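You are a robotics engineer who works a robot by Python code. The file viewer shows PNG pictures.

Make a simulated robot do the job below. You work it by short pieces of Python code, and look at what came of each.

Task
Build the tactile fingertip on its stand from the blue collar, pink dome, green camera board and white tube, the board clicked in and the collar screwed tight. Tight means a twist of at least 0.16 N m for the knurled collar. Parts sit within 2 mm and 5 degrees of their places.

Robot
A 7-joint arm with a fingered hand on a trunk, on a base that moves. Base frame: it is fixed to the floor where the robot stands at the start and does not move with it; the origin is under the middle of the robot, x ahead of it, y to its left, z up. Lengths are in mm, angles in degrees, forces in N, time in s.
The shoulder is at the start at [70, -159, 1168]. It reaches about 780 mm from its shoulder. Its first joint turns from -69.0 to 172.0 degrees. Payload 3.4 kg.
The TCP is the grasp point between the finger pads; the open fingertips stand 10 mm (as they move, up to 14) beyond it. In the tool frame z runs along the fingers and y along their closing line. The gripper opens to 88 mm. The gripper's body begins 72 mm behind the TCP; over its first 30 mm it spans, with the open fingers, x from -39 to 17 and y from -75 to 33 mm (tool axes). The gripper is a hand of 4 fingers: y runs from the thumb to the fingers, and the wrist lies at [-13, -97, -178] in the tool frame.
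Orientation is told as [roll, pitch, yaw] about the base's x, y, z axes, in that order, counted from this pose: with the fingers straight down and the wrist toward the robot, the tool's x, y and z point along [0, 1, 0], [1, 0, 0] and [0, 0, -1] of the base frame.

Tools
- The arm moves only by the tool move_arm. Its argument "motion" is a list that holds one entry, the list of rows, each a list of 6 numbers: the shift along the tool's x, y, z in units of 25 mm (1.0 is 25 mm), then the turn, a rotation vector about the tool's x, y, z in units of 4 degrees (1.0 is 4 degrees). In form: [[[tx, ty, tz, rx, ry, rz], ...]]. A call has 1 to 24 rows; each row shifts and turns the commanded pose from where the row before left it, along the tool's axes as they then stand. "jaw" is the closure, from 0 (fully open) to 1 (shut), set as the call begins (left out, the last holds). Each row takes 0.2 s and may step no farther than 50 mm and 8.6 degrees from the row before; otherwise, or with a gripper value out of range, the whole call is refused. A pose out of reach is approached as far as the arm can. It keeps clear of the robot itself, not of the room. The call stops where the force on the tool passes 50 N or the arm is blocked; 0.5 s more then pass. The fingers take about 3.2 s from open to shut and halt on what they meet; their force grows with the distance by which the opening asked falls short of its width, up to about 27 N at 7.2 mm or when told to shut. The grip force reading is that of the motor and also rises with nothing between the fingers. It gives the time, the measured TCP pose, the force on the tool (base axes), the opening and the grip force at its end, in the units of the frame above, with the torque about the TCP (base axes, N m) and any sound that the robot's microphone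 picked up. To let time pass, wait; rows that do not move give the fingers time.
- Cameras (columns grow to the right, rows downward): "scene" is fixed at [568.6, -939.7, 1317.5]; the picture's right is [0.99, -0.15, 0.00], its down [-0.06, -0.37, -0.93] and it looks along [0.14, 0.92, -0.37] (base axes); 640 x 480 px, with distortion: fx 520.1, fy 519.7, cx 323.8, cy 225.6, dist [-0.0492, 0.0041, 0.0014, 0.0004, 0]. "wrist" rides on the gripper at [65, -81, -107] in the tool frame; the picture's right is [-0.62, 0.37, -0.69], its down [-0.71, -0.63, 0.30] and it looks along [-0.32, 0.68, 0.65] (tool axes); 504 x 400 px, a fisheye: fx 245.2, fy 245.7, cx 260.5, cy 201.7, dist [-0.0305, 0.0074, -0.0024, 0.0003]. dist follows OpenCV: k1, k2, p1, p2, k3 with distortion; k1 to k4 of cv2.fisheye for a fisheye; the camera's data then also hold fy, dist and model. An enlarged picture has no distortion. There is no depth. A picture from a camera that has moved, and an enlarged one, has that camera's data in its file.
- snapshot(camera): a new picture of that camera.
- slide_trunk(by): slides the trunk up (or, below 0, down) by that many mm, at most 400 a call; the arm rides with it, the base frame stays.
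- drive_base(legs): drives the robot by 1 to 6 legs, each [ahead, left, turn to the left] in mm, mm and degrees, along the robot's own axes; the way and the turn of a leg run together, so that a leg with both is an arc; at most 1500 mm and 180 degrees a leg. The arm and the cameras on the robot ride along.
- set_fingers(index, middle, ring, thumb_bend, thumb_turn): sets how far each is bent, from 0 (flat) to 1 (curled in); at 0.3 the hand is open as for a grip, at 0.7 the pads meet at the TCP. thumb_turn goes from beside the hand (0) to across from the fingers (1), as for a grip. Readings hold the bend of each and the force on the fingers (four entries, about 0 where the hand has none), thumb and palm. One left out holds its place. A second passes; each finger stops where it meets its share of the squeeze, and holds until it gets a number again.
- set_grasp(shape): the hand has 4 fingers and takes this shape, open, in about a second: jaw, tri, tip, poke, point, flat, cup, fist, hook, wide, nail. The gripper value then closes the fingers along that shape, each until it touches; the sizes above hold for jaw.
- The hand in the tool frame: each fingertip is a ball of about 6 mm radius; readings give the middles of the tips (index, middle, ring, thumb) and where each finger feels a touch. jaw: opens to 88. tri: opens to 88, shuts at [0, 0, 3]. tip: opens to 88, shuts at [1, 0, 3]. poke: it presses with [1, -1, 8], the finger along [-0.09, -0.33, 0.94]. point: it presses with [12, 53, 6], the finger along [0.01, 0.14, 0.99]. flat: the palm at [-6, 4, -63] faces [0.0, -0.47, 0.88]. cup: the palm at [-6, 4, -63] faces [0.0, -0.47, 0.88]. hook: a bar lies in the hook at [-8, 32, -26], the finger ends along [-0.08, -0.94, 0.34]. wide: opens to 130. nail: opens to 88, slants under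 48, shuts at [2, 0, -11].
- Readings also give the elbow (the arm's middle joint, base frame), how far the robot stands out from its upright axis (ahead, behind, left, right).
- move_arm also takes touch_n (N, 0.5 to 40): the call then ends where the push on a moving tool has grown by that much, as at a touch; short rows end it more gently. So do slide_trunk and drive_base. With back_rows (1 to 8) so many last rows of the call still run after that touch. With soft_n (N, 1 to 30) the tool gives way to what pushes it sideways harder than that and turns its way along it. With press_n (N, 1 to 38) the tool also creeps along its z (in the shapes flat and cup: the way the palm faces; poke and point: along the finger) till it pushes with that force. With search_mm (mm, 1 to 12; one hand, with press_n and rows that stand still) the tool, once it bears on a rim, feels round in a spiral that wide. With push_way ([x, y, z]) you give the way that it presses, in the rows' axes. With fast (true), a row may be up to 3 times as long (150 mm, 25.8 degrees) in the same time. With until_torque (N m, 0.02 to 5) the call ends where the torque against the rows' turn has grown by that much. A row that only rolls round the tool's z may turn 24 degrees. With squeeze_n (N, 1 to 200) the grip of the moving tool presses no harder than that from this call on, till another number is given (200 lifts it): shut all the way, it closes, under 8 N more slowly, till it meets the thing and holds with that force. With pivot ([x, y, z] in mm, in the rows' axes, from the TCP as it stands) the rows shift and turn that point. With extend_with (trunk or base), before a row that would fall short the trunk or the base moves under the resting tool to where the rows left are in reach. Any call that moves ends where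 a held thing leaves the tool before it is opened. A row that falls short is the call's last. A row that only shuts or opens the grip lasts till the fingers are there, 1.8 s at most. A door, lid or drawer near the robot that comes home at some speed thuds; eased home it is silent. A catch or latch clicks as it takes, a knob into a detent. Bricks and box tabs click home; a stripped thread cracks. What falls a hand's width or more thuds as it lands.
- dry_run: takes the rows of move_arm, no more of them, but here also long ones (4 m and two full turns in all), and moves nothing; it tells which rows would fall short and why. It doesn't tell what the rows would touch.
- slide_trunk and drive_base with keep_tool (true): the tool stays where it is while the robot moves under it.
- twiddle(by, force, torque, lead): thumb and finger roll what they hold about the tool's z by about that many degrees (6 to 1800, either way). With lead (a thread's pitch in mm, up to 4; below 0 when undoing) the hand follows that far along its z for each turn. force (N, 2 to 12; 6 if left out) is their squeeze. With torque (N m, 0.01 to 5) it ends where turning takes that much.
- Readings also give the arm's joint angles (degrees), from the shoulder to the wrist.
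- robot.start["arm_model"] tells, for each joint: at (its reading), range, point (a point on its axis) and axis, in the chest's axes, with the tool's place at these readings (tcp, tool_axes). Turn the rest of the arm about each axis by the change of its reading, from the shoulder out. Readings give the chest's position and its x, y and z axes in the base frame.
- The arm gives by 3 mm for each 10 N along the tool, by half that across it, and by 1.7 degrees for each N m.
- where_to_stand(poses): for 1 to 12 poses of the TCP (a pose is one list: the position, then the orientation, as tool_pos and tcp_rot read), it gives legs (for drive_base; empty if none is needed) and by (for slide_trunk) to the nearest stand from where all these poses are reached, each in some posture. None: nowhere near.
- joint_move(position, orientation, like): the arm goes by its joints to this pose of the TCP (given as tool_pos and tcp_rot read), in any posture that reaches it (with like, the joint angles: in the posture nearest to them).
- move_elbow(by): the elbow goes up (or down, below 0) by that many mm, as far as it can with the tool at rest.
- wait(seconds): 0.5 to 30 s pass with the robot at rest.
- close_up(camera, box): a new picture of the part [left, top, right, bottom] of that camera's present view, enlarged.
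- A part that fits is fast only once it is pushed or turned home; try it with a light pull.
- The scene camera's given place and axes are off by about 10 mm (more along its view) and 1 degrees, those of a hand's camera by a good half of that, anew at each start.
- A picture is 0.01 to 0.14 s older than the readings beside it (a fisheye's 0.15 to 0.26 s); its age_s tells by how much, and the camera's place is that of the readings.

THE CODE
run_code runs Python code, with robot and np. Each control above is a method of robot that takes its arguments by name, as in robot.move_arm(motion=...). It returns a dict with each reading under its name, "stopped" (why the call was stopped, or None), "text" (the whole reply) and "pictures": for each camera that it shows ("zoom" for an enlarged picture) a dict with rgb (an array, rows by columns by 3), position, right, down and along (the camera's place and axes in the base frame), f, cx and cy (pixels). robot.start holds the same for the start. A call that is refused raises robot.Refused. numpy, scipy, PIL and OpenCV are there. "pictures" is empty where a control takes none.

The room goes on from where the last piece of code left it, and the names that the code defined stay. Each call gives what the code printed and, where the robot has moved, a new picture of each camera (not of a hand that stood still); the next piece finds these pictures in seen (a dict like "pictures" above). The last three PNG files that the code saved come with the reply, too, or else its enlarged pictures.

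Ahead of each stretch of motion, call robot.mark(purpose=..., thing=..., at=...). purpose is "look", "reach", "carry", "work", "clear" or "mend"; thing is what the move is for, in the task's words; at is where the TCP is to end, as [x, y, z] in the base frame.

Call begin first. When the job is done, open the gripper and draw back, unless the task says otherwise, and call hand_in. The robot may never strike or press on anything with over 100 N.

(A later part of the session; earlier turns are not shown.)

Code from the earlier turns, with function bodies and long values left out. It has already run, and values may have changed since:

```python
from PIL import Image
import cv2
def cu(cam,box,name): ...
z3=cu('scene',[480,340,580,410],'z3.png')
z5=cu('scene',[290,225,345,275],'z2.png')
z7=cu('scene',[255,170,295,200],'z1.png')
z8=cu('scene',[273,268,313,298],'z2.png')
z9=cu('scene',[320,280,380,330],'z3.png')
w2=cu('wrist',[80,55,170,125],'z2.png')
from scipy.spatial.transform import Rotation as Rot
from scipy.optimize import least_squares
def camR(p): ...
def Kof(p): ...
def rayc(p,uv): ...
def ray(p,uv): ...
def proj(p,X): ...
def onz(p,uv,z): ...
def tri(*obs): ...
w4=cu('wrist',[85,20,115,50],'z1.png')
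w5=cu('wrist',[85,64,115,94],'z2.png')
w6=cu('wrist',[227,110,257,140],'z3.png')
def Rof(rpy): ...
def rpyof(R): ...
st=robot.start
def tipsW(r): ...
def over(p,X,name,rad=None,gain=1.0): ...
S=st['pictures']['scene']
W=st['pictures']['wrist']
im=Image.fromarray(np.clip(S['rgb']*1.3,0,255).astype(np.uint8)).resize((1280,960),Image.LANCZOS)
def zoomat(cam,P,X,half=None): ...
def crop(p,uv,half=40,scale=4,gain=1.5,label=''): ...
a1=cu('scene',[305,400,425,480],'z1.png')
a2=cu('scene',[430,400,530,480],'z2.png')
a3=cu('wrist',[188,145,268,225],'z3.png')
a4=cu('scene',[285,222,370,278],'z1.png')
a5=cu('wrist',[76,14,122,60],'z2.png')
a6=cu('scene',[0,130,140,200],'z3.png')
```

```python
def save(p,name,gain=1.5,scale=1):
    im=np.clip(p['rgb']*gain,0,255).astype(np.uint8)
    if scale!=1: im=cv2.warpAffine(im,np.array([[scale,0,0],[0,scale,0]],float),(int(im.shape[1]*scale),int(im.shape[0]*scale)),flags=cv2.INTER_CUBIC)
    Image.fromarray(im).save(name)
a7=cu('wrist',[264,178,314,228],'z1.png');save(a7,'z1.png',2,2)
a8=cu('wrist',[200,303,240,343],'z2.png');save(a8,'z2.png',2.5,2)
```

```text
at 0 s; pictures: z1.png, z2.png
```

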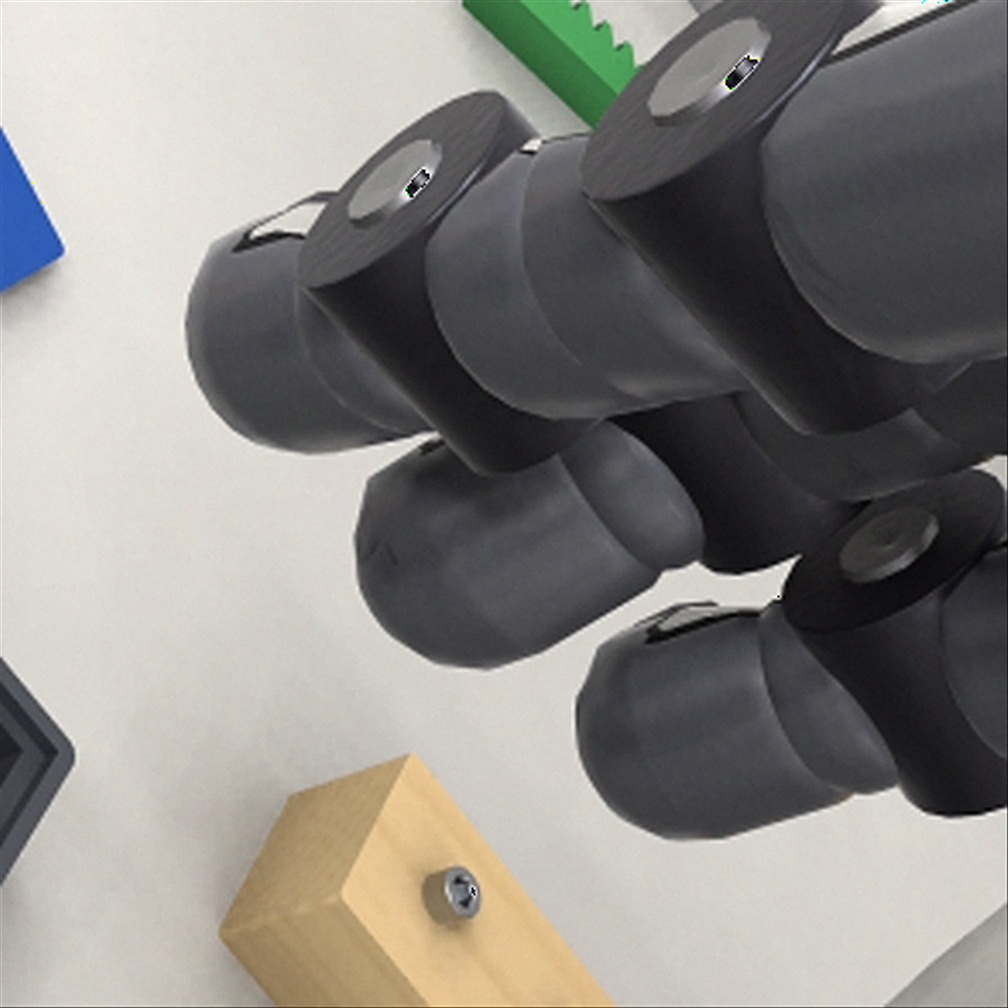

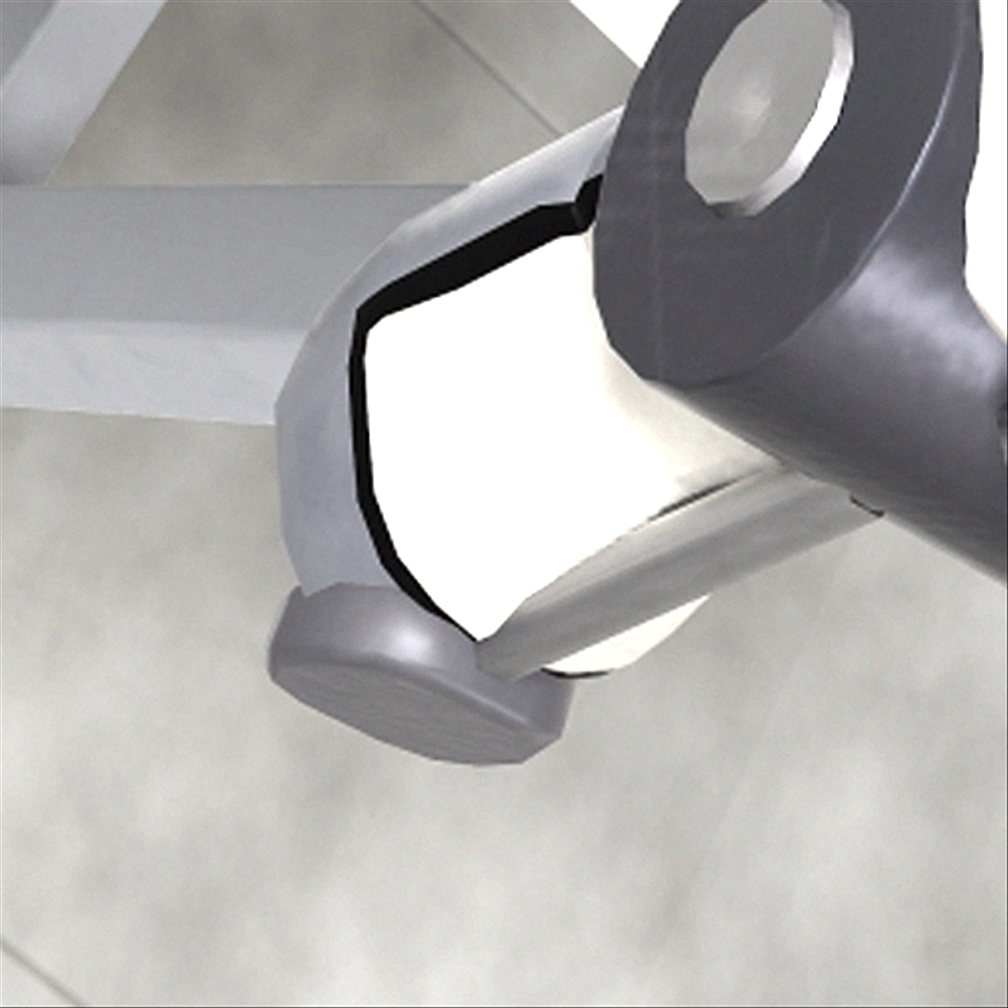

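```python
def save(p,name,gain=1.5,scale=1):
    im=np.clip(p['rgb'].astype(float)*gain,0,255).astype(np.uint8)
    if scale!=1: im=cv2.warpAffine(im,np.array([[scale,0,0],[0,scale,0]],float),(int(im.shape[1]*scale),int(im.shape[0]*scale)),flags=cv2.INTER_CUBIC)
    Image.fromarray(im).save(name)
# nominal hand-eye
Rt0=Rof(st['tcp_rot']); 
Rtc=Rt0.T@camR(W); ptc=Rt0.T@(W['position']-np.array(st['tool_pos']))
print(ptc,Rtc.T)
OBS=[]  # (name, picture, uv, sigma_deg)
def add(p,sig=0.04,**kw):
    for k,uv in kw.items(): OBS.append((k,p,rayc(p,uv)[0],sig))
SPH=[]  # (picture, outline rays, world centre, key)
def addsph(p,pts,c,key): SPH.append((p,rayc(p,pts),np.array(c),key))
isS=lambda p: abs(p['position'][1]+939.7)<0.01
add(a4,0.015,sNL=(119,350),sNR=(390,334.5),sFL=(91,209),sFR=(342,196),gear=(521,113),lens=(60,449),ring=(234.5,149))
add(a5,sNL=(304,415),sNR=(441.5,418),sFL=(132,222),gear=(366,194),ring=(303,258))
add(w5,lens=(289,218.5))
add(a1,0.015,rs=(72,213),rh=(305.5,195),rp=(346,315)); add(a2,0.015,bh1=(299,128),bh2=(349,425),bh3=(327.5,236))
add(a3,rs=(81,362),rh=(259,331),rp=(337,405),bh1=(322,100.5),bh2=(404.5,255),bh3=(375.5,171))
add(z9,0.015,collar=(314,143)); add(w2,collar=(436,313))
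T=tipsW(st)
addsph(a7,np.array([(213,246),(190,300),(186,330),(196,380),(225,420),(270,447),(315,453)])/2,T[0],'f')
addsph(a7,np.array([(369,482),(356,545),(362,590),(392,640),(435,662),(485,668)])/2,T[1],'f')
addsph(a7,np.array([(598,650),(576,705),(580,755),(610,805),(660,836),(705,840)])/2,T[2],'f')
addsph(a8,np.array([(398,231),(340,292),(300,355),(276,410),(282,520),(300,585),(580,678)])/2,T[3],'t')
addsph(a6,[(88,275),(84,289),(70,300),(53,304),(35,300),(24,292)],T[3],'t')
addsph(a6,[(504,270),(508,286),(519,298),(535,302),(548,299)],T[2],'f')
CAL=dict(s=np.zeros(6),w=np.zeros(6)); PTS={}
def corr(p,cal=None):
    cal=cal or CAL
    c=cal['s'] if isS(p) else cal['w']
    if '_R' not in p: p['_R']=camR(p)
    R=p['_R']; pos=p['position']+R@c[:3]; R2=R@Rot.from_rotvec(np.radians(c[3:])).as_matrix()
    v=cal.get('v',{}).get(tuple(p['position']))
    if v is not None: pos=pos+v[:3]; R2=Rot.from_rotvec(np.radians(v[3:])).as_matrix()@R2
    return pos,R2
def C(p):
    pos,R=corr(p); q={k:v for k,v in p.items() if k!='_R'}; q.update(position=pos,right=R[:,0],down=R[:,1],along=R[:,2]); return q
LEVEL=[['sNL','sNR','sFL','sFR'],['bh1','bh2']]
def BA(verbose=True,sv=(0.3,0.05),sphsig=0.5):
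    names=sorted({o[0] for o in OBS if len({tuple(q[1]['position']) for q in OBS if q[0]==o[0]})>1 or any(o[0] in l for l in LEVEL)})
    views=sorted({tuple(o[1]['position']) for o in OBS if not isS(o[1])})
    for n in names:
        if n not in PTS:
            o=[o for o in OBS if o[0]==n][0]; pos,R=corr(o[1]); d=R@o[2]; PTS[n]=pos+d*(875-pos[2])/d[2]
    x0=np.r_[CAL['s'],CAL['w'],6,6,np.concatenate([CAL.get('v',{}).get(v,np.zeros(6)) for v in views]),np.concatenate([PTS[n] for n in names])]
    def un(x):
        cal=dict(s=x[:6],w=x[6:12],v={v:x[14+6*i:20+6*i] for i,v in enumerate(views)},r=dict(f=x[12],t=x[13]))
        k=14+6*len(views); return cal,{n:x[k+3*i:k+3+3*i] for i,n in enumerate(names)}
    use=[o for o in OBS if o[0] in names]
    def f(x):
        cal,P=un(x); r=[]; cache={}
        def cc(p):
            k=tuple(p['position'])
            if k not in cache: cache[k]=corr(p,cal)
            return cache[k]
        for n,p,d,s in use:
            pos,R=cc(p); v=(P[n]-pos)@R; r.append((v/np.linalg.norm(v)-d)/np.radians(s))
        c2=dict(s=cal['s'],w=cal['w'])
        for p,D,c,key in SPH:
            pos,R=corr(p,c2); v=(c-pos)@R
            r.append((np.linalg.norm(np.cross(D,v),axis=1)-cal['r'][key])/sphsig)
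        for l in LEVEL:
            z=np.array([P[n][2] for n in l if n in P]); r.append((z-z.mean())/0.15)
        r+= [cal['s']/[10,10,15,1,1,1],cal['w']/[5,5,7,.6,.6,.6],(x[12:14]-6)/0.7]
        for v in cal['v'].values(): r.append(v/np.repeat(sv,3))
        return np.concatenate(r)
    s=least_squares(f,x0,loss='soft_l1',f_scale=2,x_scale='jac')
    cal,P=un(s.x); CAL.update(cal); PTS.update(P)
    sd=np.sqrt(np.diag(np.linalg.inv(s.jac.T@s.jac))); cs,Ps=un(sd)
    if verbose:
        print('cost',s.cost,'scene',cal['s'],cs['s'],'\nwrist',cal['w'],cs['w'],cal['r'])
        for v in views: print('  view',v and np.array(v),cal['v'][v])
        e=np.linalg.norm(s.fun[:3*len(use)].reshape(-1,3),axis=1)
        for n in names: print(' ',n,P[n],Ps[n],np.array([e[i] for i,o in enumerate(use) if o[0]==n]))
BA()
AM=st['arm_model']
def fk(q):
    R=np.eye(3);t=np.zeros(3);pts=[]
    for i in range(7):
        a=np.array(AM['axis'][i]);p=np.array(AM['point'][i]);pts.append(R@p+t)
        Ri=Rot.from_rotvec(a/np.linalg.norm(a)*np.radians(q[i]-AM['at'][i])).as_matrix()
        t=R@(p-Ri@p)+t;R=R@Ri
    return R@np.array(AM['tcp'])+t,R@np.array(AM['tool_axes']).T,pts
lo,hi=np.array(AM['range']).T
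def ik(P,R,base,q0):
    Rb=Rot.from_euler('z',base[3],degrees=True).as_matrix()
    Pc=Rb.T@(np.array(P)-base[:3]);Rc=Rb.T@R
    def f(q):
        p,r,_=fk(q); u=(q-(lo+hi)/2)/((hi-lo)/2)
        return np.r_[p-Pc,Rot.from_matrix(r@Rc.T).as_rotvec()*200,3*u**3]
    s=least_squares(f,np.clip(q0,lo+1,hi-1),bounds=(lo,hi),max_nfev=60)
    return s.x,np.linalg.norm(s.fun[:6]),Rb@fk(s.x)[2][3]+base[:3]
for base in ([250,0,1168,0],[250,100,1168,0],[280,150,1168,0],[250,100,1100,0]):
    print(base)
    for P,y in (([646,-90,880],100),([646,-90,880],120),([706,34,920],-37),([706,34,920],-17),([648,484,875],60),([706,34,930],30),([932,-409,875],-15)):
        q,e,el=ik(P,Rof([0,0,y]),np.array(base,float),np.array([60,50,0,80,0,0,0.]))
        print('  ',P,y,q.round(0),round(e,1),el.round(0))
```

```text
[  64.68  -80.9  -108.57] [[-0.62  0.37 -0.69]
 [-0.72 -0.63  0.3 ]
 [-0.32  0.68  0.65]]
cost 10.9839192948439 scene [ -3.82   0.56 -10.64   0.27   1.36   0.92] [2.34 2.38 3.81 0.27 0.3  0.25] 
wrist [-3.49  1.39  4.86  0.11  0.    0.38] [0.85 0.79 0.82 0.26 0.29 0.27] {'f': np.float64(5.820599977156672), 't': np.float64(6.418667586293557)}
  view [ 327.7 -380.1 1305.2] [ 0.02  0.01  0.02 -0.01 -0.    0.01]
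  bh1 [ 844.93 -474.04  849.15] [4.11 2.61 3.82] [0.12 0.21]
  bh2 [ 818.39 -550.27  849.13] [3.67 2.47 3.82] [0.07 0.17]
  bh3 [ 831.76 -512.25  857.56] [3.86 2.49 3.74] [0.04 0.1 ]
  collar [ 742.44 -194.16  890.56] [3.92 3.14 3.36] [0.05 0.1 ]
  gear [826.79 121.7  869.83] [6.45 7.35 5.06] [0.35 0.65]
  lens [660.4  -80.31 873.69] [3.83 4.42 3.74] [0.12 0.2 ]
  rh [ 686.55 -503.92  888.38] [2.59 2.06 2.87] [0.2  0.48]
  ring [726.87  50.62 895.43] [5.01 6.14 4.3 ] [0.34 0.59]
  rp [ 684.42 -543.99  895.21] [2.5  2.09 2.88] [0.21 0.53]
  rs [ 641.99 -466.76  856.63] [2.47 2.12 2.96] [0.08 0.18]
  sFL [691.96  99.83 858.59] [4.98 7.02 4.51] [0.57 0.52]
  sFR [766.22  95.41 858.56] [5.66 6.84 4.49] [0.]
  sNL [686.73   4.08 858.57] [4.51 5.71 4.47] [0.33 0.51]
  sNR [760.91  -0.04 858.53] [5.19 5.61 4.48] [0.44 0.53]
[250, 0, 1168, 0]
   [646, -90, 880] 100 [101.  56.  56. 111. -54. -44. -71.] 0.0 [ 495. -377. 1186.]
   [646, -90, 880] 120 [100.  50.  57. 103. -47. -57. -90.] 0.0 [ 519. -355. 1187.]
   [706, 34, 920] -37 [113.   5.  55. 106.  77.  79. -43.] 0.0 [ 585. -158. 1263.]
   [706, 34, 920] -17 [113.  12.  55. 113.  65.  72. -55.] 0.0 [ 583. -192. 1261.]
   [648, 484, 875] 60 [  63.  -23.   90.   61.   40.   39. -144.] 100.9 [ 539.  -22. 1056.]
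   [706, 34, 930] 30 [115.  28.  52. 119.  54.  42. -99.] 0.0 [ 562. -268. 1260.]
   [932, -409, 875] -15 [ 84.  26.  18.  13.  -8. -35. -13.] 3.8 [ 570. -274. 1115.]
[250, 100, 1168, 0]
   [646, -90, 880] 100 [105.  69.  52. 105. -50. -55. -87.] 0.0 [ 442. -310. 1182.]
   [646, -90, 880] 120 [ 102.   62.   54.   99.  -47.  -67. -103.] 0.0 [ 472. -293. 1185.]
   [706, 34, 920] -37 [121.  20.  44. 119.  70.  71. -43.] 0.0 [ 562. -132. 1290.]
   [706, 34, 920] -17 [119.  30.  45. 124.  56.  66. -59.] 0.0 [ 551. -179. 1272.]
   [648, 484, 875] 60 [  67.  -23.   90.   60.   49.   50. -149.] 22.1 [ 547.   78. 1073.]
   [706, 34, 930] 30 [ 126.   42.   36.  125.   53.   30. -108.] 0.0 [ 510. -233. 1279.]
   [932, -409, 875] -15 [ 82.  35.  27.  12.  -8. -31. -25.] 41.7 [ 551. -207. 1110.]
[280, 150, 1168, 0]
   [646, -90, 880] 100 [101.  81.  57. 107. -54. -63. -90.] 0.0 [ 420. -279. 1167.]
   [646, -90, 880] 120 [ 105.   72.   51.  102.  -51.  -72. -107.] 0.0 [ 457. -267. 1180.]
   [706, 34, 920] -37 [126.  29.  37. 130.  64.  71. -41.] 0.0 [ 569. -126. 1298.]
   [706, 34, 920] -17 [120.  44.  42. 134.  49.  69. -62.] 0.1 [ 546. -187. 1259.]
   [648, 484, 875] 60 [  78.  -18.   79.   74.   55.   51. -135.] 0.1 [ 600.  105. 1108.]
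   [706, 34, 930] 30 [ 129.   59.   33.  132.   55.   34. -122.] 0.0 [ 486. -240. 1249.]
   [932, -409, 875] -15 [ 81.  40.  31.  12.  -6. -32. -33.] 45.4 [ 566. -177. 1110.]
[250, 100, 1100, 0]
   [646, -90, 880] 100 [108.  74.  61. 109. -52. -66. -78.] 0.0 [ 422. -318. 1120.]
   [646, -90, 880] 120 [112.  65.  54. 102. -45. -74. -97.] 0.0 [ 456. -300. 1139.]
   [706, 34, 920] -37 [129.  25.  50. 121.  79.  76. -52.] 0.0 [ 537. -153. 1251.]
   [706, 34, 920] -17 [125.  36.  54. 126.  66.  72. -69.] 0.0 [ 527. -202. 1223.]
   [648, 484, 875] 60 [  80.  -23.   90.   64.   60.   53. -147.] 19.2 [ 562.   78. 1056.]
   [706, 34, 930] 30 [ 120.   55.   59.  126.   72.   47. -130.] 0.0 [ 485. -272. 1178.]
   [932, -409, 875] -15 [ 90.  35.  22.  12.  -9. -38. -23.] 33.5 [ 554. -210. 1074.]
at 0 s; pictures: none, as the robot has not moved
```

```python
print('tube',onz(C(z7),(330,335),845),'dome',tri((C(z3),(298,215)),(C(w6),(263,250))))
print('edge',onz(C(S),[(243,142),(222,478),(405,268),(369,201)],845))
for base in ([260,260,1168,0],[260,320,1168,0],[220,300,1168,0],[290,-50,1168,0],[290,0,1168,0]):
    print(base)
    for P,y in (([660,-80,870],90),([660,-80,870],110),([727,51,910],-47),([727,51,910],-27),([680,545,860],30),([680,545,860],60),([727,51,930],0),([727,51,930],60),([955,-405,860],-15)):
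        q,e,el=ik(P,Rof([0,0,y]),np.array(base,float),np.array([110,50,40,100,0,0,-60.]))
        print('  ',P,y,q.round(0),round(e,1),el.round(0))
```

```text
tube [686.5  549.86 845.  ] dome (array([ 949.56, -410.56,  864.52]), [0.72, 0.72])
edge [[ 615.08 1277.28  845.  ]
 [ 525.61 -499.74  845.  ]
 [ 900.02  -25.26  845.  ]
 [ 938.87  407.48  845.  ]]
[260, 260, 1168, 0]
   [660, -80, 870] 90 [ 100.   80.   56.   86.  -46.  -68. -102.] 0.0 [ 404. -168. 1166.]
   [660, -80, 870] 110 [ 103.   72.   50.   79.  -44.  -78. -119.] 0.0 [ 440. -156. 1175.]
   [727, 51, 910] -47 [125.  42.  32. 121.  61.  69. -51.] 0.0 [ 522.  -74. 1273.]
   [727, 51, 910] -27 [127.  51.  29. 125.  49.  60. -68.] 0.1 [ 494. -106. 1262.]
   [680, 545, 860] 30 [  74.  -14.   80.   75.   41.   66. -108.] 0.1 [ 583.  198. 1091.]
   [680, 545, 860] 60 [  83.  -10.   72.   75.   63.   41. -139.] 0.1 [ 597.  179. 1127.]
   [727, 51, 930] 0 [ 130.   67.   32.  125.   51.   47. -107.] 0.1 [ 439. -149. 1229.]
   [727, 51, 930] 60 [105.  74.  61. 106. -65. -45. -42.] 0.0 [ 432. -159. 1182.]
   [955, -405, 860] -15 [ 79.  42.  12.  11.  24. -21. -46.] 130.8 [ 533.  -79. 1102.]
[260, 320, 1168, 0]
   [660, -80, 870] 90 [ 100.   78.   53.   72.  -41.  -76. -113.] 0.0 [ 413. -106. 1166.]
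   [660, -80, 870] 110 [ 101.   69.   48.   65.  -40.  -85. -130.] 0.0 [ 450.  -91. 1172.]
   [727, 51, 910] -47 [126.  57.  31. 120.  54.  69. -62.] 0.0 [ 478.  -63. 1246.]
   [727, 51, 910] -27 [121.  71.  38. 122.  46.  62. -87.] 0.1 [ 435.  -95. 1207.]
   [680, 545, 860] 30 [  81.   -3.   74.   91.   43.   64. -100.] 0.0 [ 603.  203. 1117.]
   [680, 545, 860] 60 [  93.   -1.   63.   89.   62.   34. -129.] 0.0 [ 609.  194. 1168.]
   [727, 51, 930] 0 [144.  14. -18. 121. -44.  19.  24.] 0.0 [ 510.   87. 1371.]
   [727, 51, 930] 60 [104.  78.  63.  98. -59. -51. -55.] 0.0 [ 412. -106. 1176.]
   [955, -405, 860] -15 [ 78.  46.  21.  11.  19. -18. -50.] 165.8 [ 524.  -30. 1102.]
[220, 300, 1168, 0]
   [660, -80, 870] 90 [  97.   69.   53.   65.  -36.  -75. -112.] 0.0 [ 413. -110. 1167.]
   [660, -80, 870] 110 [  96.   60.   50.   56.  -35.  -86. -130.] 0.0 [ 448.  -90. 1167.]
   [727, 51, 910] -47 [122.  46.  33. 111.  61.  65. -62.] 0.0 [ 476.  -48. 1258.]
   [727, 51, 910] -27 [122.  57.  35. 114.  52.  56. -81.] 0.1 [ 444.  -82. 1238.]
   [680, 545, 860] 30 [  79.   -7.   77.   77.   46.   59. -109.] 0.0 [ 558.  205. 1111.]
   [680, 545, 860] 60 [  88.   -5.   67.   75.   73.   34. -146.] 0.1 [ 566.  193. 1147.]
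   [727, 51, 930] 0 [142.  22.  -7. 114.  -9.  10. -14.] 0.0 [ 472.   37. 1355.]
   [727, 51, 930] 60 [106.  68.  58.  91. -52. -48. -57.] 0.0 [ 416. -108. 1190.]
   [955, -405, 860] -15 [ 79.  42.  19.  11.  19. -16. -47.] 179.0 [ 494.  -39. 1102.]
[290, -50, 1168, 0]
   [660, -80, 870] 90 [106.  47.  47. 120. -67. -25. -42.] 0.0 [ 563. -398. 1206.]
   [660, -80, 870] 110 [ 99.  45.  56. 112. -55. -41. -70.] 0.0 [ 573. -390. 1186.]
   [727, 51, 910] -47 [105.  -8.  61.  91.  83.  89. -36.] 0.0 [ 628. -145. 1226.]
   [727, 51, 910] -27 [106.  -2.  62. 101.  71.  83. -47.] 0.0 [ 632. -172. 1232.]
   [680, 545, 860] 30 [  54.  -23.   90.   64.   15.   40. -107.] 208.5 [ 560.  -72. 1025.]
   [680, 545, 860] 60 [  56.  -23.   90.   61.   28.   29. -138.] 195.0 [ 565.  -72. 1031.]
   [727, 51, 930] 0 [108.   8.  63. 111.  60.  71. -67.] 0.0 [ 630. -222. 1244.]
   [727, 51, 930] 60 [ 107.   24.   61.  110. -107.  -31.   38.] 0.0 [ 619. -296. 1232.]
   [955, -405, 860] -15 [  85.   42.   66.   47.   88.   34. -150.] 0.1 [ 583. -376. 1139.]
[290, 0, 1168, 0]
   [660, -80, 870] 90 [103.  59.  51. 120. -66. -33. -52.] 0.0 [ 521. -386. 1187.]
   [660, -80, 870] 110 [ 99.  54.  56. 112. -55. -47. -77.] 0.0 [ 542. -371. 1182.]
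   [727, 51, 910] -47 [110.  -1.  57. 102.  83.  84. -33.] 0.0 [ 627. -130. 1251.]
   [727, 51, 910] -27 [111.   5.  56. 110.  70.  78. -45.] 0.0 [ 628. -158. 1254.]
   [680, 545, 860] 30 [  55.  -23.   90.   64.   17.   45. -109.] 166.4 [ 563.  -22. 1029.]
   [680, 545, 860] 60 [  58.  -23.   90.   61.   32.   33. -140.] 151.9 [ 568.  -22. 1037.]
   [727, 51, 930] 0 [112.  16.  58. 119.  58.  67. -66.] 0.0 [ 620. -213. 1260.]
   [727, 51, 930] 60 [ 108.   33.   58.  115. -104.  -30.   31.] 0.0 [ 600. -290. 1232.]
   [955, -405, 860] -15 [ 93.  26.  -0.  31.  13. -25. -21.] 0.0 [ 613. -278. 1153.]
at 0 s; pictures: none, as the robot has not moved
```

```python
def brief(r):
    global last
    last=r
    print({k:r[k] for k in ('stopped','clock','tool_pos','tcp_rot','ft_force','torque','finger_gap','finger_force','joint angles','robot x, y, heading','chest position') if k in r})
robot.mark(purpose='reach',thing='green camera board',at=[660,-80,872])
r=robot.drive_base(legs=[[240,320,0]]); last=r; print(r['text'])
```

```text
clock: 2.9
tool_pos: [644.2, -132.8, 1197.1]
tcp_rot: [0.1, 0.0, -0.6]
ft_force: [-0.2, -0.2, -0.6]
torque: [0.01, 0.0, -0.01]
finger_gap: 87.6
finger_force: 0.1
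shape: jaw
bend: [0.3, 0.3, 0.3, 0.3, 0.97]
finger forces: [0.0, 0.0, 0.1, 0.0, 0.0, 0.0]
fingertips: [[5.1, 49.8, 1.4], [-8.8, 49.7, 3.4], [-23.0, 50.0, 0.2], [0.1, -50.0, 0.8]]
joint angles: [169.7, 9.3, -51.6, 93.1, 38.5, -54.7, -69.4]
elbow: [373.7, 86.4, 1430.1]
trunk travel left (down, up): [-791.0, 49.0]
robot x, y, heading: [238.0, 316.3, -0.4]
stands out: [472.0, 225.0, 230.0, 506.0]
chest position: [238.8, 313.1, 1168.0]
chest axes: [[1.0, -0.0089, -0.0004], [0.0089, 1.0, 0.0011], [0.0004, -0.0011, 1.0]]
at 3 s; pictures: scene, wrist
```

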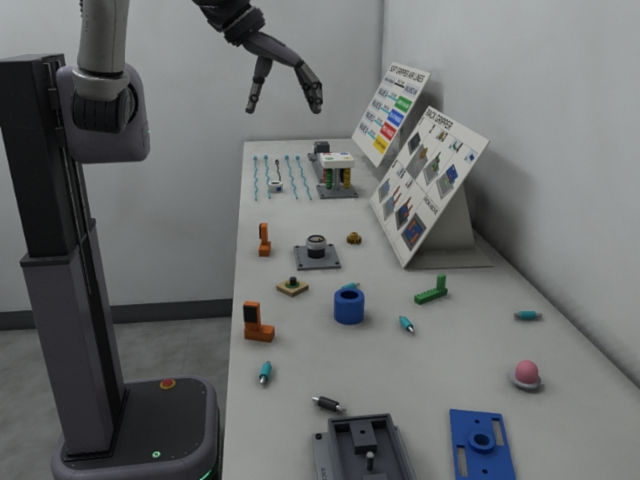

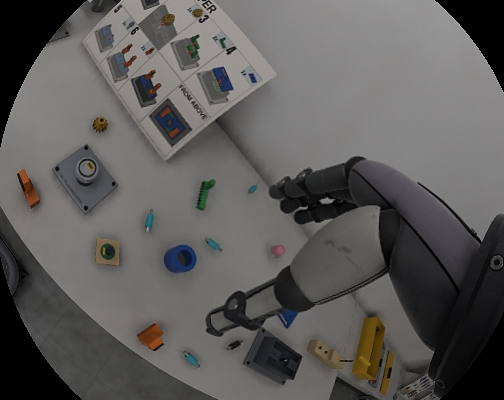

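```python
W1=seen['wrist']; r1=last
b1=cu('wrist',[48,140,124,216],'z1.png');save(b1,'z1.png',1.6,2)
b2=cu('wrist',[88,232,128,272],'z2.png');save(b2,'z2.png',1.6,2)
b3=cu('scene',[236,65,336,125],'z3.png');save(b3,'z3.png',1.6,1)
```

```text
at 3 s; pictures: z1.png, z2.png, z3.png
```

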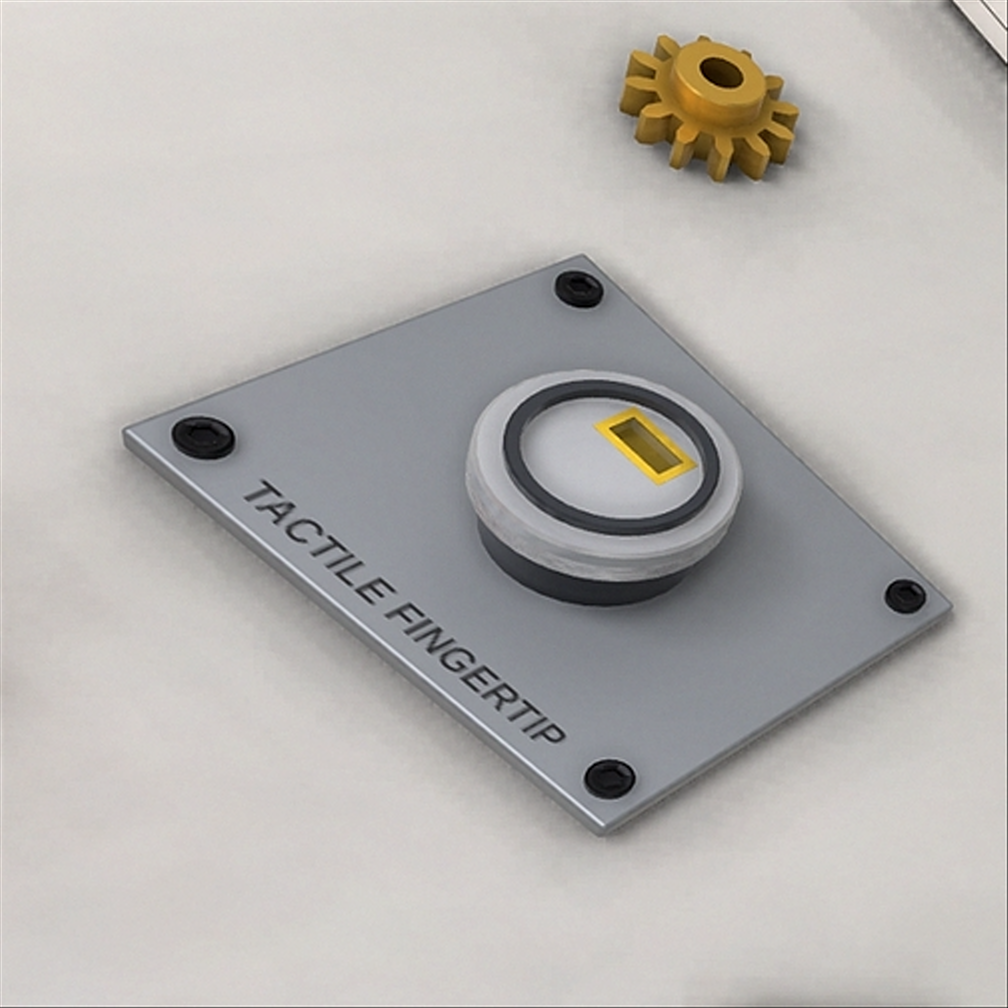

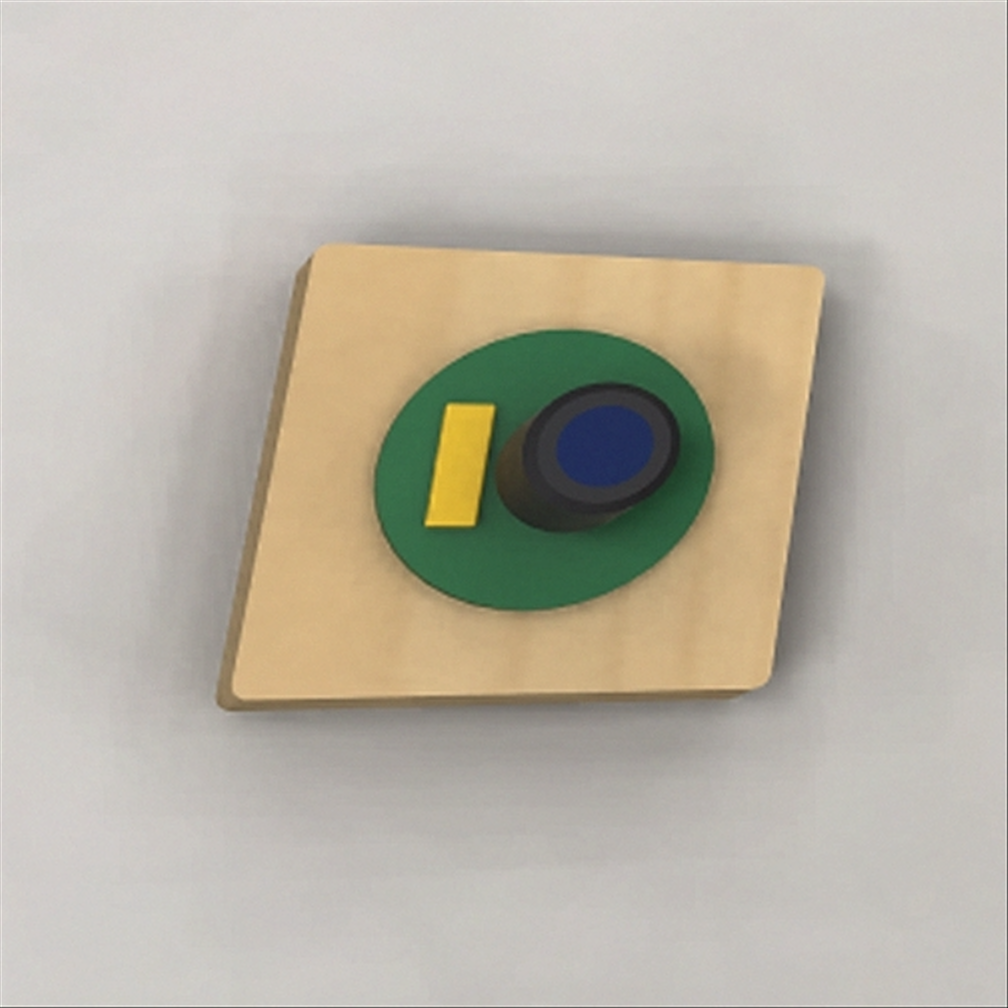

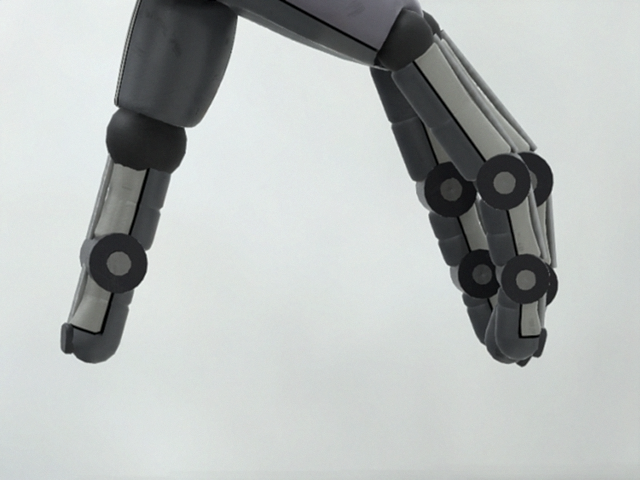

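```python
def sheet(cam,P,names,fname,half=30,scale=5,gain=1.7,zh=None):
    out={};tiles=[]
    for n in names:
        X=PTS[n]; u=proj(C(P),X)[0]
        if not(5<u[0]<P['rgb'].shape[1]-5 and 5<u[1]<P['rgb'].shape[0]-5): continue
        try: z=zoomat(cam,C(P),X,zh)
        except robot.Refused as e: print(n,e); continue
        uv=proj(C(z),X)[0]; x0,y0=int(round(uv[0]))-half,int(round(uv[1]))-half
        i=len(tiles); out[n]=(z,x0,y0,(i%4)*2*half*scale,(i//4)*2*half*scale,scale)
        tiles.append(crop(z,uv,half,scale,float(gain),n))
    while len(tiles)%4: tiles.append(np.zeros_like(tiles[0]))
    Image.fromarray(np.vstack([np.hstack(tiles[i:i+4]) for i in range(0,len(tiles),4)])).save(fname)
    return out
def pick(sh,sig=0.04,**kw):
    for n,uv in kw.items():
        z,x0,y0,ox,oy,s=sh[n]; add(z,sig,**{n:((uv[0]-ox)/s+x0,(uv[1]-oy)/s+y0)})
sh=sheet('wrist',W1,['gear','collar','rs','rh','rp','bh2'],'z1.png',half=75,scale=2,zh=30)
b4=cu('wrist',[263,236,293,266],'z2.png');save(b4,'z2.png',1.6,1)
b5=cu('wrist',[158,238,202,282],'z3.png');save(b5,'z3.png',1.8,1)
```

```text
at 3 s; pictures: z1.png, z2.png, z3.png
```

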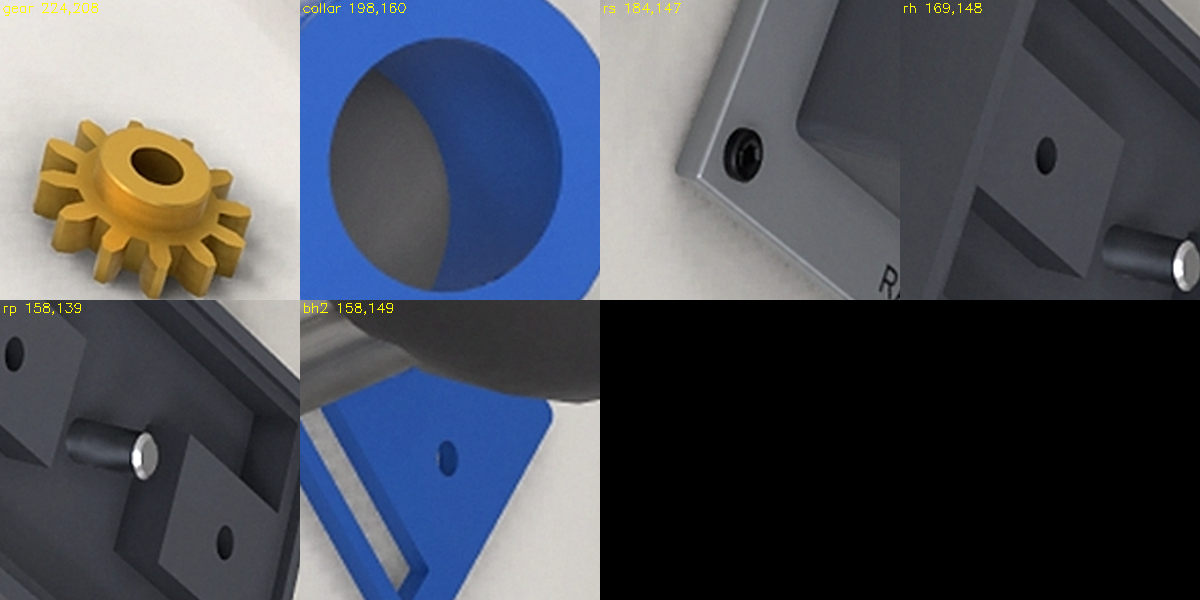

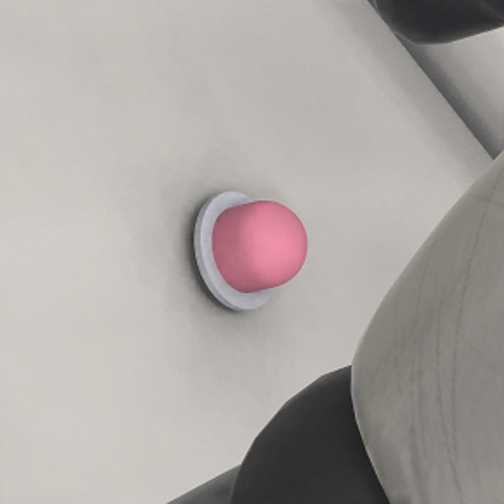

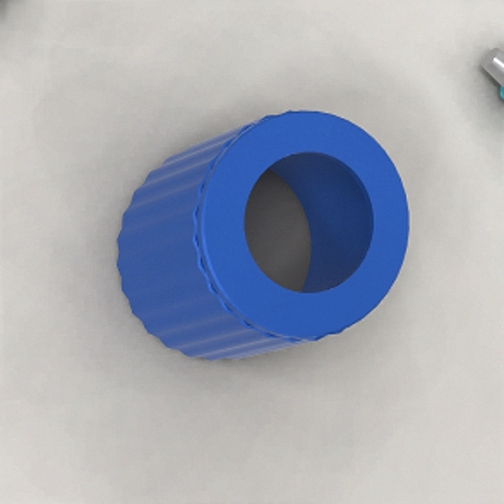

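```python
def he(r,P):
    R=Rof(r['tcp_rot']); print('hand-eye',R.T@(P['position']-np.array(r['tool_pos'])),np.degrees(Rot.from_matrix(R.T@camR(P)@Rtc.T).as_rotvec()))
he(r1,W1); print(W1['position'],b1['position'])
h=lambda *a: tuple(x/2 for x in a)
add(b1,sFL=h(205.5,435),sFR=h(580,286.5),sNR=h(907,595),sNL=h(611,777),ring=h(611,457))
add(b2,lens=h(605,446))
pick(sh,gear=(157.5,166),collar=(446,164),rs=(747,156),rh=(1046,156),rp=(147,456.5),bh2=(448,458))
T=tipsW(r1)
addsph(b3,[(118,343),(113,354),(104,361),(93,363),(81,360),(74,354)],T[3],'t')
addsph(b3,[(495,335),(498,348),(506,357),(518,361)],T[2],'f')
BA(sv=(0.6,0.08))
```

```text
hand-eye [  63.75  -80.37 -107.19] [-0.06  0.1   0.12]
[ 564.5  -68.4 1304.4] [ 564.5  -68.4 1304.4]
cost 19.37710570351004 scene [-3.22 -0.88 -7.84  0.24  1.19  0.69] [1.56 1.49 1.18 0.1  0.12 0.17] 
wrist [-3.93  1.43  4.26  0.17  0.16  0.2 ] [0.64 0.43 0.63 0.12 0.21 0.1 ] {'f': np.float64(5.69277516949904), 't': np.float64(6.475127346240895)}
  view [ 327.7 -380.1 1305.2] [ 0.46  0.23 -0.07 -0.01 -0.05 -0.02]
  view [ 564.5  -68.4 1304.4] [-0.29 -0.02  0.64 -0.01  0.02  0.07]
  bh1 [ 843.07 -473.74  853.22] [1.41 1.11 1.55] [0.1  0.18]
  bh2 [ 817.04 -549.54  853.21] [1.48 1.03 1.56] [0.02 0.12 0.14]
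  bh3 [ 830.13 -511.74  861.59] [1.45 1.08 1.58] [0.04 0.09]
  collar [ 740.36 -195.12  893.12] [0.97 0.99 0.8 ] [0.16 0.96 0.63]
  gear [822.24 116.53 873.58] [1.18 1.7  1.03] [0.23 0.37 0.22]
  lens [658.32 -82.84 876.38] [0.98 1.1  0.78] [0.15 0.18 0.12]
  rh [ 686.   -503.65  891.41] [1.18 0.97 1.13] [0.17 0.51 0.16]
  ring [723.02  45.61 898.77] [1.01 1.38 0.89] [1.13 1.23 1.45]
  rp [ 684.   -543.58  898.34] [1.22 0.98 1.2 ] [0.24 0.63 0.03]
  rs [ 641.64 -466.91  859.7 ] [1.17 1.01 1.01] [0.08 0.22 0.24]
  sFL [688.84  94.43 861.96] [1.07 1.59 0.91] [1.12 0.38 1.1 ]
  sFR [762.49  90.62 861.94] [1.13 1.55 0.91] [0.62 0.44]
  sNL [684.1    0.46 861.86] [1.04 1.32 0.89] [0.48 0.82 0.69]
  sNR [757.68  -3.36 861.86] [1.12 1.29 0.89] [0.59 0.42 0.23]
at 3 s; pictures: none, as the robot has not moved
```

```python
from scipy.ndimage import map_coordinates, gaussian_filter
def circ(c,r,n=(0,0,1),t=None):
    n=np.array(n,float);n/=np.linalg.norm(n);a=np.array([1,0,0.])-n*n[0];a/=np.linalg.norm(a);b=np.cross(n,a)
    t=np.radians(np.arange(0,360,4)) if t is None else np.radians(t)
    return np.array(c,float)+r*(np.outer(np.cos(t),a)+np.outer(np.sin(t),b))
def edges(p,c,r,n=(0,0,1),t=None,w=4):
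    t=np.arange(0,360,4.) if t is None else np.array(t,float)
    u=proj(p,circ(c,r,n,t));tg=proj(p,circ(c,r,n,t+0.5))-u;tg/=np.linalg.norm(tg,axis=1)[:,None];nn=np.c_[tg[:,1],-tg[:,0]]
    s=np.arange(-w,w+.01,0.25);P=u[:,None]+s[None,:,None]*nn[:,None]
    im=gaussian_filter(p['rgb'].astype(float),(0.7,0.7,0))
    v=np.stack([map_coordinates(im[...,k],[P[...,1],P[...,0]],order=3,mode='nearest') for k in range(3)],-1)
    g=np.linalg.norm(np.gradient(v,axis=1),axis=2);i=g.argmax(1)
    ok=(i>0)&(i<len(s)-1)&(u[:,0]>2)&(u[:,1]>2)&(u[:,0]<im.shape[1]-3)&(u[:,1]<im.shape[0]-3)
    return P[np.arange(len(u)),i][ok]
def fitc(views,c,r,fixz=False,fixr=False,w=(6,3,2),ts=None,n=(0,0,1)):
    c=np.array(c,float);n=np.array(n,float)
    for ww in w:
        E=[edges(p,c,r,n,t=None if ts is None else ts[i],w=ww) for i,p in enumerate(views)]
        D=[ray(p,e) for p,e in zip(views,E)]
        def f(x):
            o=[]
            for p,d in zip(views,D):
                X=p['position']+d*(((x[:3]-p['position'])@n)/(d@n))[:,None]
                o.append(np.linalg.norm(X-x[:3],axis=1)-x[3])
            return np.r_[np.concatenate(o),(x[2]-c[2])*(1e3 if fixz else 1e-3),(x[3]-r)*(1e3 if fixr else 1e-3)]
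        s=least_squares(f,np.r_[c,r],loss='soft_l1',f_scale=0.08);c,r=s.x[:3],s.x[3]
    return c,round(float(r),2),round(float(np.median(abs(s.fun))),3)
def draw(p,curves,name,gain=1.6,scale=2,pts=None):
    im=np.clip(p['rgb'].astype(float)*gain,0,255).astype(np.uint8)
    im=cv2.warpAffine(im,np.array([[scale,0,0],[0,scale,0]],float),(int(im.shape[1]*scale),int(im.shape[0]*scale)),flags=cv2.INTER_CUBIC)
    cols=[(255,0,0),(0,255,255),(255,0,255),(255,255,0),(0,255,0),(255,128,0)]
    for i,X in enumerate(curves):
        for u in proj(p,X)*scale: cv2.circle(im,(int(u[0]*16),int(u[1]*16)),16,cols[i%6],-1,cv2.LINE_AA,4)
    if pts is not None:
        for u in proj(p,pts)*scale: cv2.drawMarker(im,(int(round(u[0])),int(round(u[1]))),(255,0,0),cv2.MARKER_CROSS,10,1)
    if name: Image.fromarray(im).save(name)
    return im
def ortho(p,c,half=24,ppm=12,gain=1.6,R=np.eye(3)):
    g=(np.arange(int(2*half*ppm))/ppm-half);X,Y=np.meshgrid(g,-g)
    u=proj(p,np.array(c)+np.c_[X.ravel(),Y.ravel(),0*X.ravel()]@R.T).reshape(*X.shape,2).astype(np.float32)
    im=cv2.remap(np.clip(p['rgb'].astype(float)*gain,0,255).astype(np.uint8),u[...,0],u[...,1],cv2.INTER_CUBIC)
    cv2.drawMarker(im,(int(half*ppm),int(half*ppm)),(255,0,0),cv2.MARKER_CROSS,12,1)
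    return im
V=[C(z8),C(w5),C(b2)]
print('lens glass',fitc(V,PTS['lens'],4))
bc=fitc(V,onz(C(b2),h(544,470),863),13.6);print('board',bc)
Vs=[C(z5),C(w4),C(b1)]
print('ring in',fitc(Vs,PTS['ring'],14.2,ts=[np.arange(200,340,4),np.arange(160,290,4),np.arange(140,280,4)]))
print('ring out',fitc(Vs,PTS['ring'],17,ts=[np.arange(10,170,4),np.arange(-30,120,4),np.arange(-40,110,4)]))
Image.fromarray(np.hstack([ortho(p,bc[0],20) for p in V])).save('z1.png')
Image.fromarray(np.hstack([ortho(p,PTS['ring']-[0,0,3],20) for p in Vs])).save('z2.png')
print('block',onz(C(b2),np.array([(316,244),(826,268),(769,688),(230,699)])/2,861))
```

```text
lens glass (array([658.32, -82.82, 876.39]), 4.02, 0.068)
board (array([656.92, -81.17, 862.3 ]), 14.09, 0.065)
ring in (array([723.39,  45.42, 899.06]), 14.53, 0.067)
ring out (array([723.27,  45.54, 899.01]), 17.05, 0.128)
block [[ 661.21  -50.51  861.  ]
 [ 687.65  -85.48  861.  ]
 [ 652.73 -111.98  861.  ]
 [ 626.36  -76.88  861.  ]]
at 3 s; pictures: z1.png, z2.png
```

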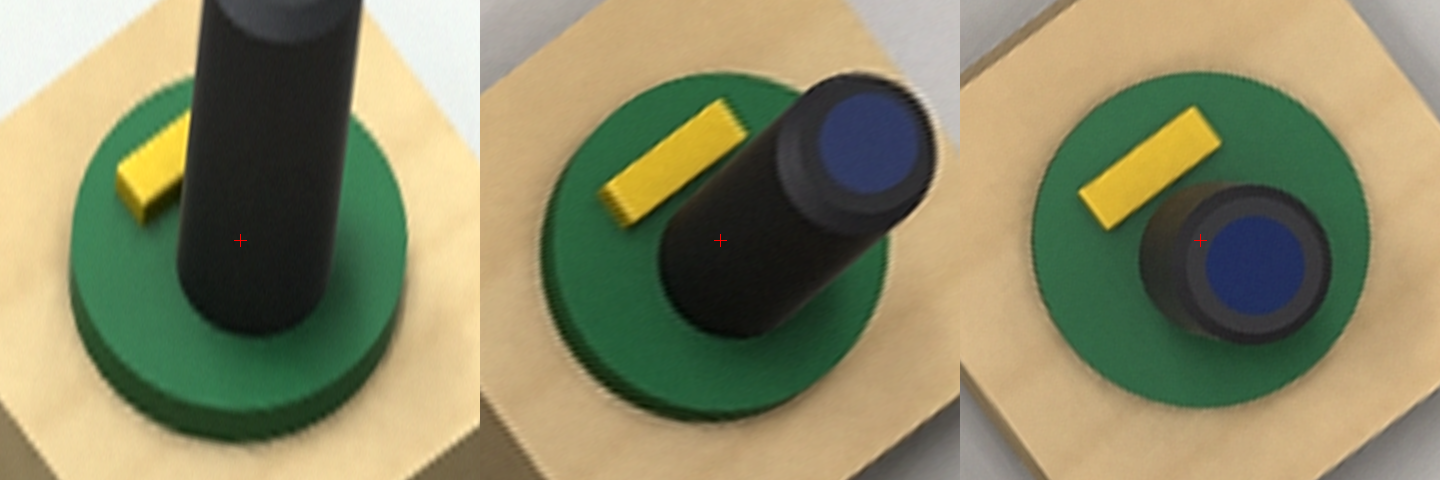

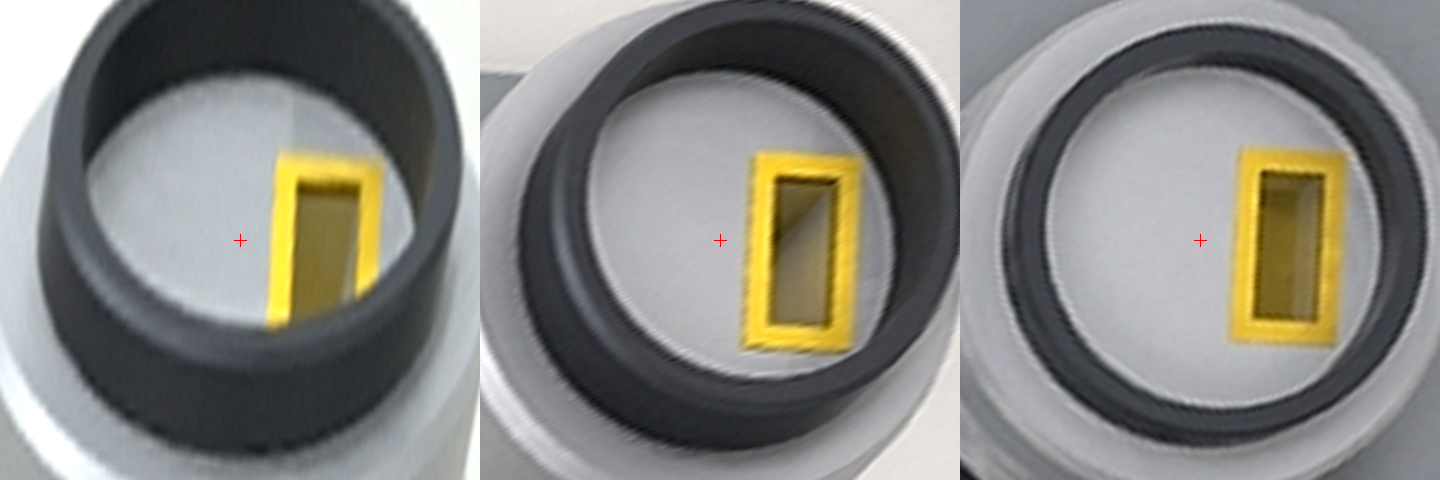

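```python
HE=[ptc,np.array([63.75,-80.37,-107.19])]
def pose(r=None):
    r=r or last; return np.array(r['tool_pos'],float),Rof(r['tcp_rot'])
def rows_from(poses):
    out=[]
    for (p0,Ra),(p1,Rb) in zip(poses[:-1],poses[1:]):
        out.append([float(v) for v in np.r_[Ra.T@(p1-p0)/25,np.degrees(Rot.from_matrix(Ra.T@Rb).as_rotvec())/4]])
    return out
def path(way,start=None,v=40,w=7.5,blend=0.12,nmin=3):
    """way: list of (pos, rpy); smooth, eased path with rounded corners"""
    p0,Ra=start or pose(); e0=rpyof(Ra)
    K=np.array([np.r_[p0,e0]]+[np.r_[p,e] for p,e in way],float)
    d=np.diff(K,axis=0); L=np.maximum(np.maximum(np.linalg.norm(d[:,:3],axis=1)/v,np.linalg.norm(d[:,3:],axis=1)/w),1e-6)
    s=np.r_[0,np.cumsum(L)]; pad=1.5
    n=max(nmin,int(np.ceil(s[-1]+2*pad-1e-9))); out=[]
    for t in np.linspace(-pad,s[-1]+pad,n+1):
        tt=t+np.linspace(-pad,pad,31); ww=np.hanning(33)[1:-1]; ww/=ww.sum()
        k=np.array([np.interp(tt,s,K[:,j])@ww for j in range(6)]); out.append((k[:3],Rof(k[3:])))
    return out
def run(poses,**kw):
    rows=rows_from(poses)
    for i in range(0,len(rows),24):
        r=robot.move_arm(motion=[rows[i:i+24]],**kw); brief(r)
        if r['stopped']: break
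    return r
def dry(poses):
    rows=rows_from(poses); print(len(rows),'rows')
    if len(rows)>24: rows=rows_from([poses[int(round(i))] for i in np.linspace(0,len(poses)-1,25)])
    print(robot.dry_run(motion=[rows])['text'])
P1=path([([658,-83,925],[0,0,100])]); dry(P1)
dry(P1+path([([658,-83,875],[0,0,100]),([658,-83,940],[0,0,100]),([722,45,940],[0,0,-30]),([722,45,905],[0,0,-30])],start=P1[-1]))
```

```text
17 rows
every row is in reach
fingertips at the last pose, as now bent (base frame): [[644.0, -36.0, 924.0], [657.0, -32.0, 923.0], [671.0, -30.0, 926.0], [666.0, -132.0, 925.0]]
43 rows
every row is in reach
fingertips at the last pose, as now bent (base frame): [[766.0, 25.0, 904.0], [760.0, 13.0, 903.0], [753.0, 1.0, 906.0], [677.0, 70.0, 905.0]]
at 3 s; pictures: scene, wrist
```

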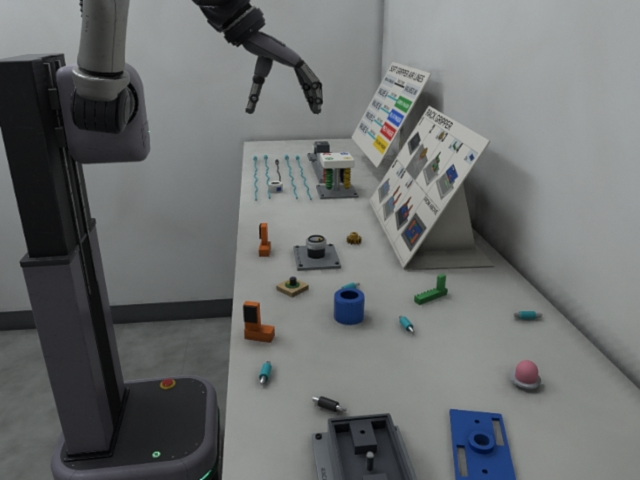

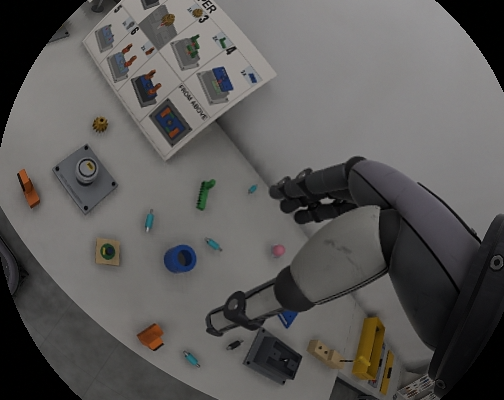

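```python
robot.mark(purpose='reach',thing='green camera board',at=[658,-83,875])
r=robot.set_grasp(shape='tri'); brief(r); print(r['fingertips'])
P1=path([([658,-83,905],[0,0,100])])
r=run(P1,jaw=0.70); print(r['fingertips'],r['bend']); CMD=P1[-1]
W2=r['pictures']['wrist']; r2=r; he(r,W2)
```

```text
{'stopped': None, 'clock': 3.8, 'tool_pos': [643.9, -133.2, 1197.1], 'tcp_rot': [0.1, 0.0, -0.6], 'ft_force': [0.3, -0.4, 0.1], 'torque': [0.0, 0.01, 0.0], 'finger_gap': 86.4, 'finger_force': 0.0, 'joint angles': [169.7, 9.3, -51.6, 93.1, 38.5, -54.7, -69.4], 'robot x, y, heading': [238.1, 316.4, -0.4], 'chest position': [238.5, 312.8, 1168.0]}
[[6.5, 49.1, 1.5], [-7.3, 50.4, 2.5], [-21.4, -5.5, -41.5], [0.1, -50.0, 0.8]]
{'stopped': None, 'clock': 8.2, 'tool_pos': [658.7, -83.3, 905.1], 'tcp_rot': [0.1, 0.1, 100.1], 'ft_force': [-0.1, -0.8, -0.4], 'torque': [-0.03, -0.04, 0.01], 'finger_gap': 26.7, 'finger_force': 0.1, 'joint angles': [123.1, 39.3, -15.5, 67.5, 16.5, -77.7, -148.2], 'robot x, y, heading': [238.1, 316.4, -0.4], 'chest position': [239.9, 312.6, 1166.7]}
[[6.6, 19.2, 2.1], [-6.9, 19.4, 2.9], [-20.5, -6.0, -46.7], [0.2, -20.5, 1.3]] [0.58, 0.58, 0.95, 0.58, 1.0]
Traceback (most recent call last):
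  File "code19", line 6, in <module>
    W2=r['pictures']['wrist']; r2=r; he(r,W2)
       ~~~~~~~~~~~~~^^^^^^^^^
KeyError: 'wrist'
at 8 s; pictures: scene, wrist
```

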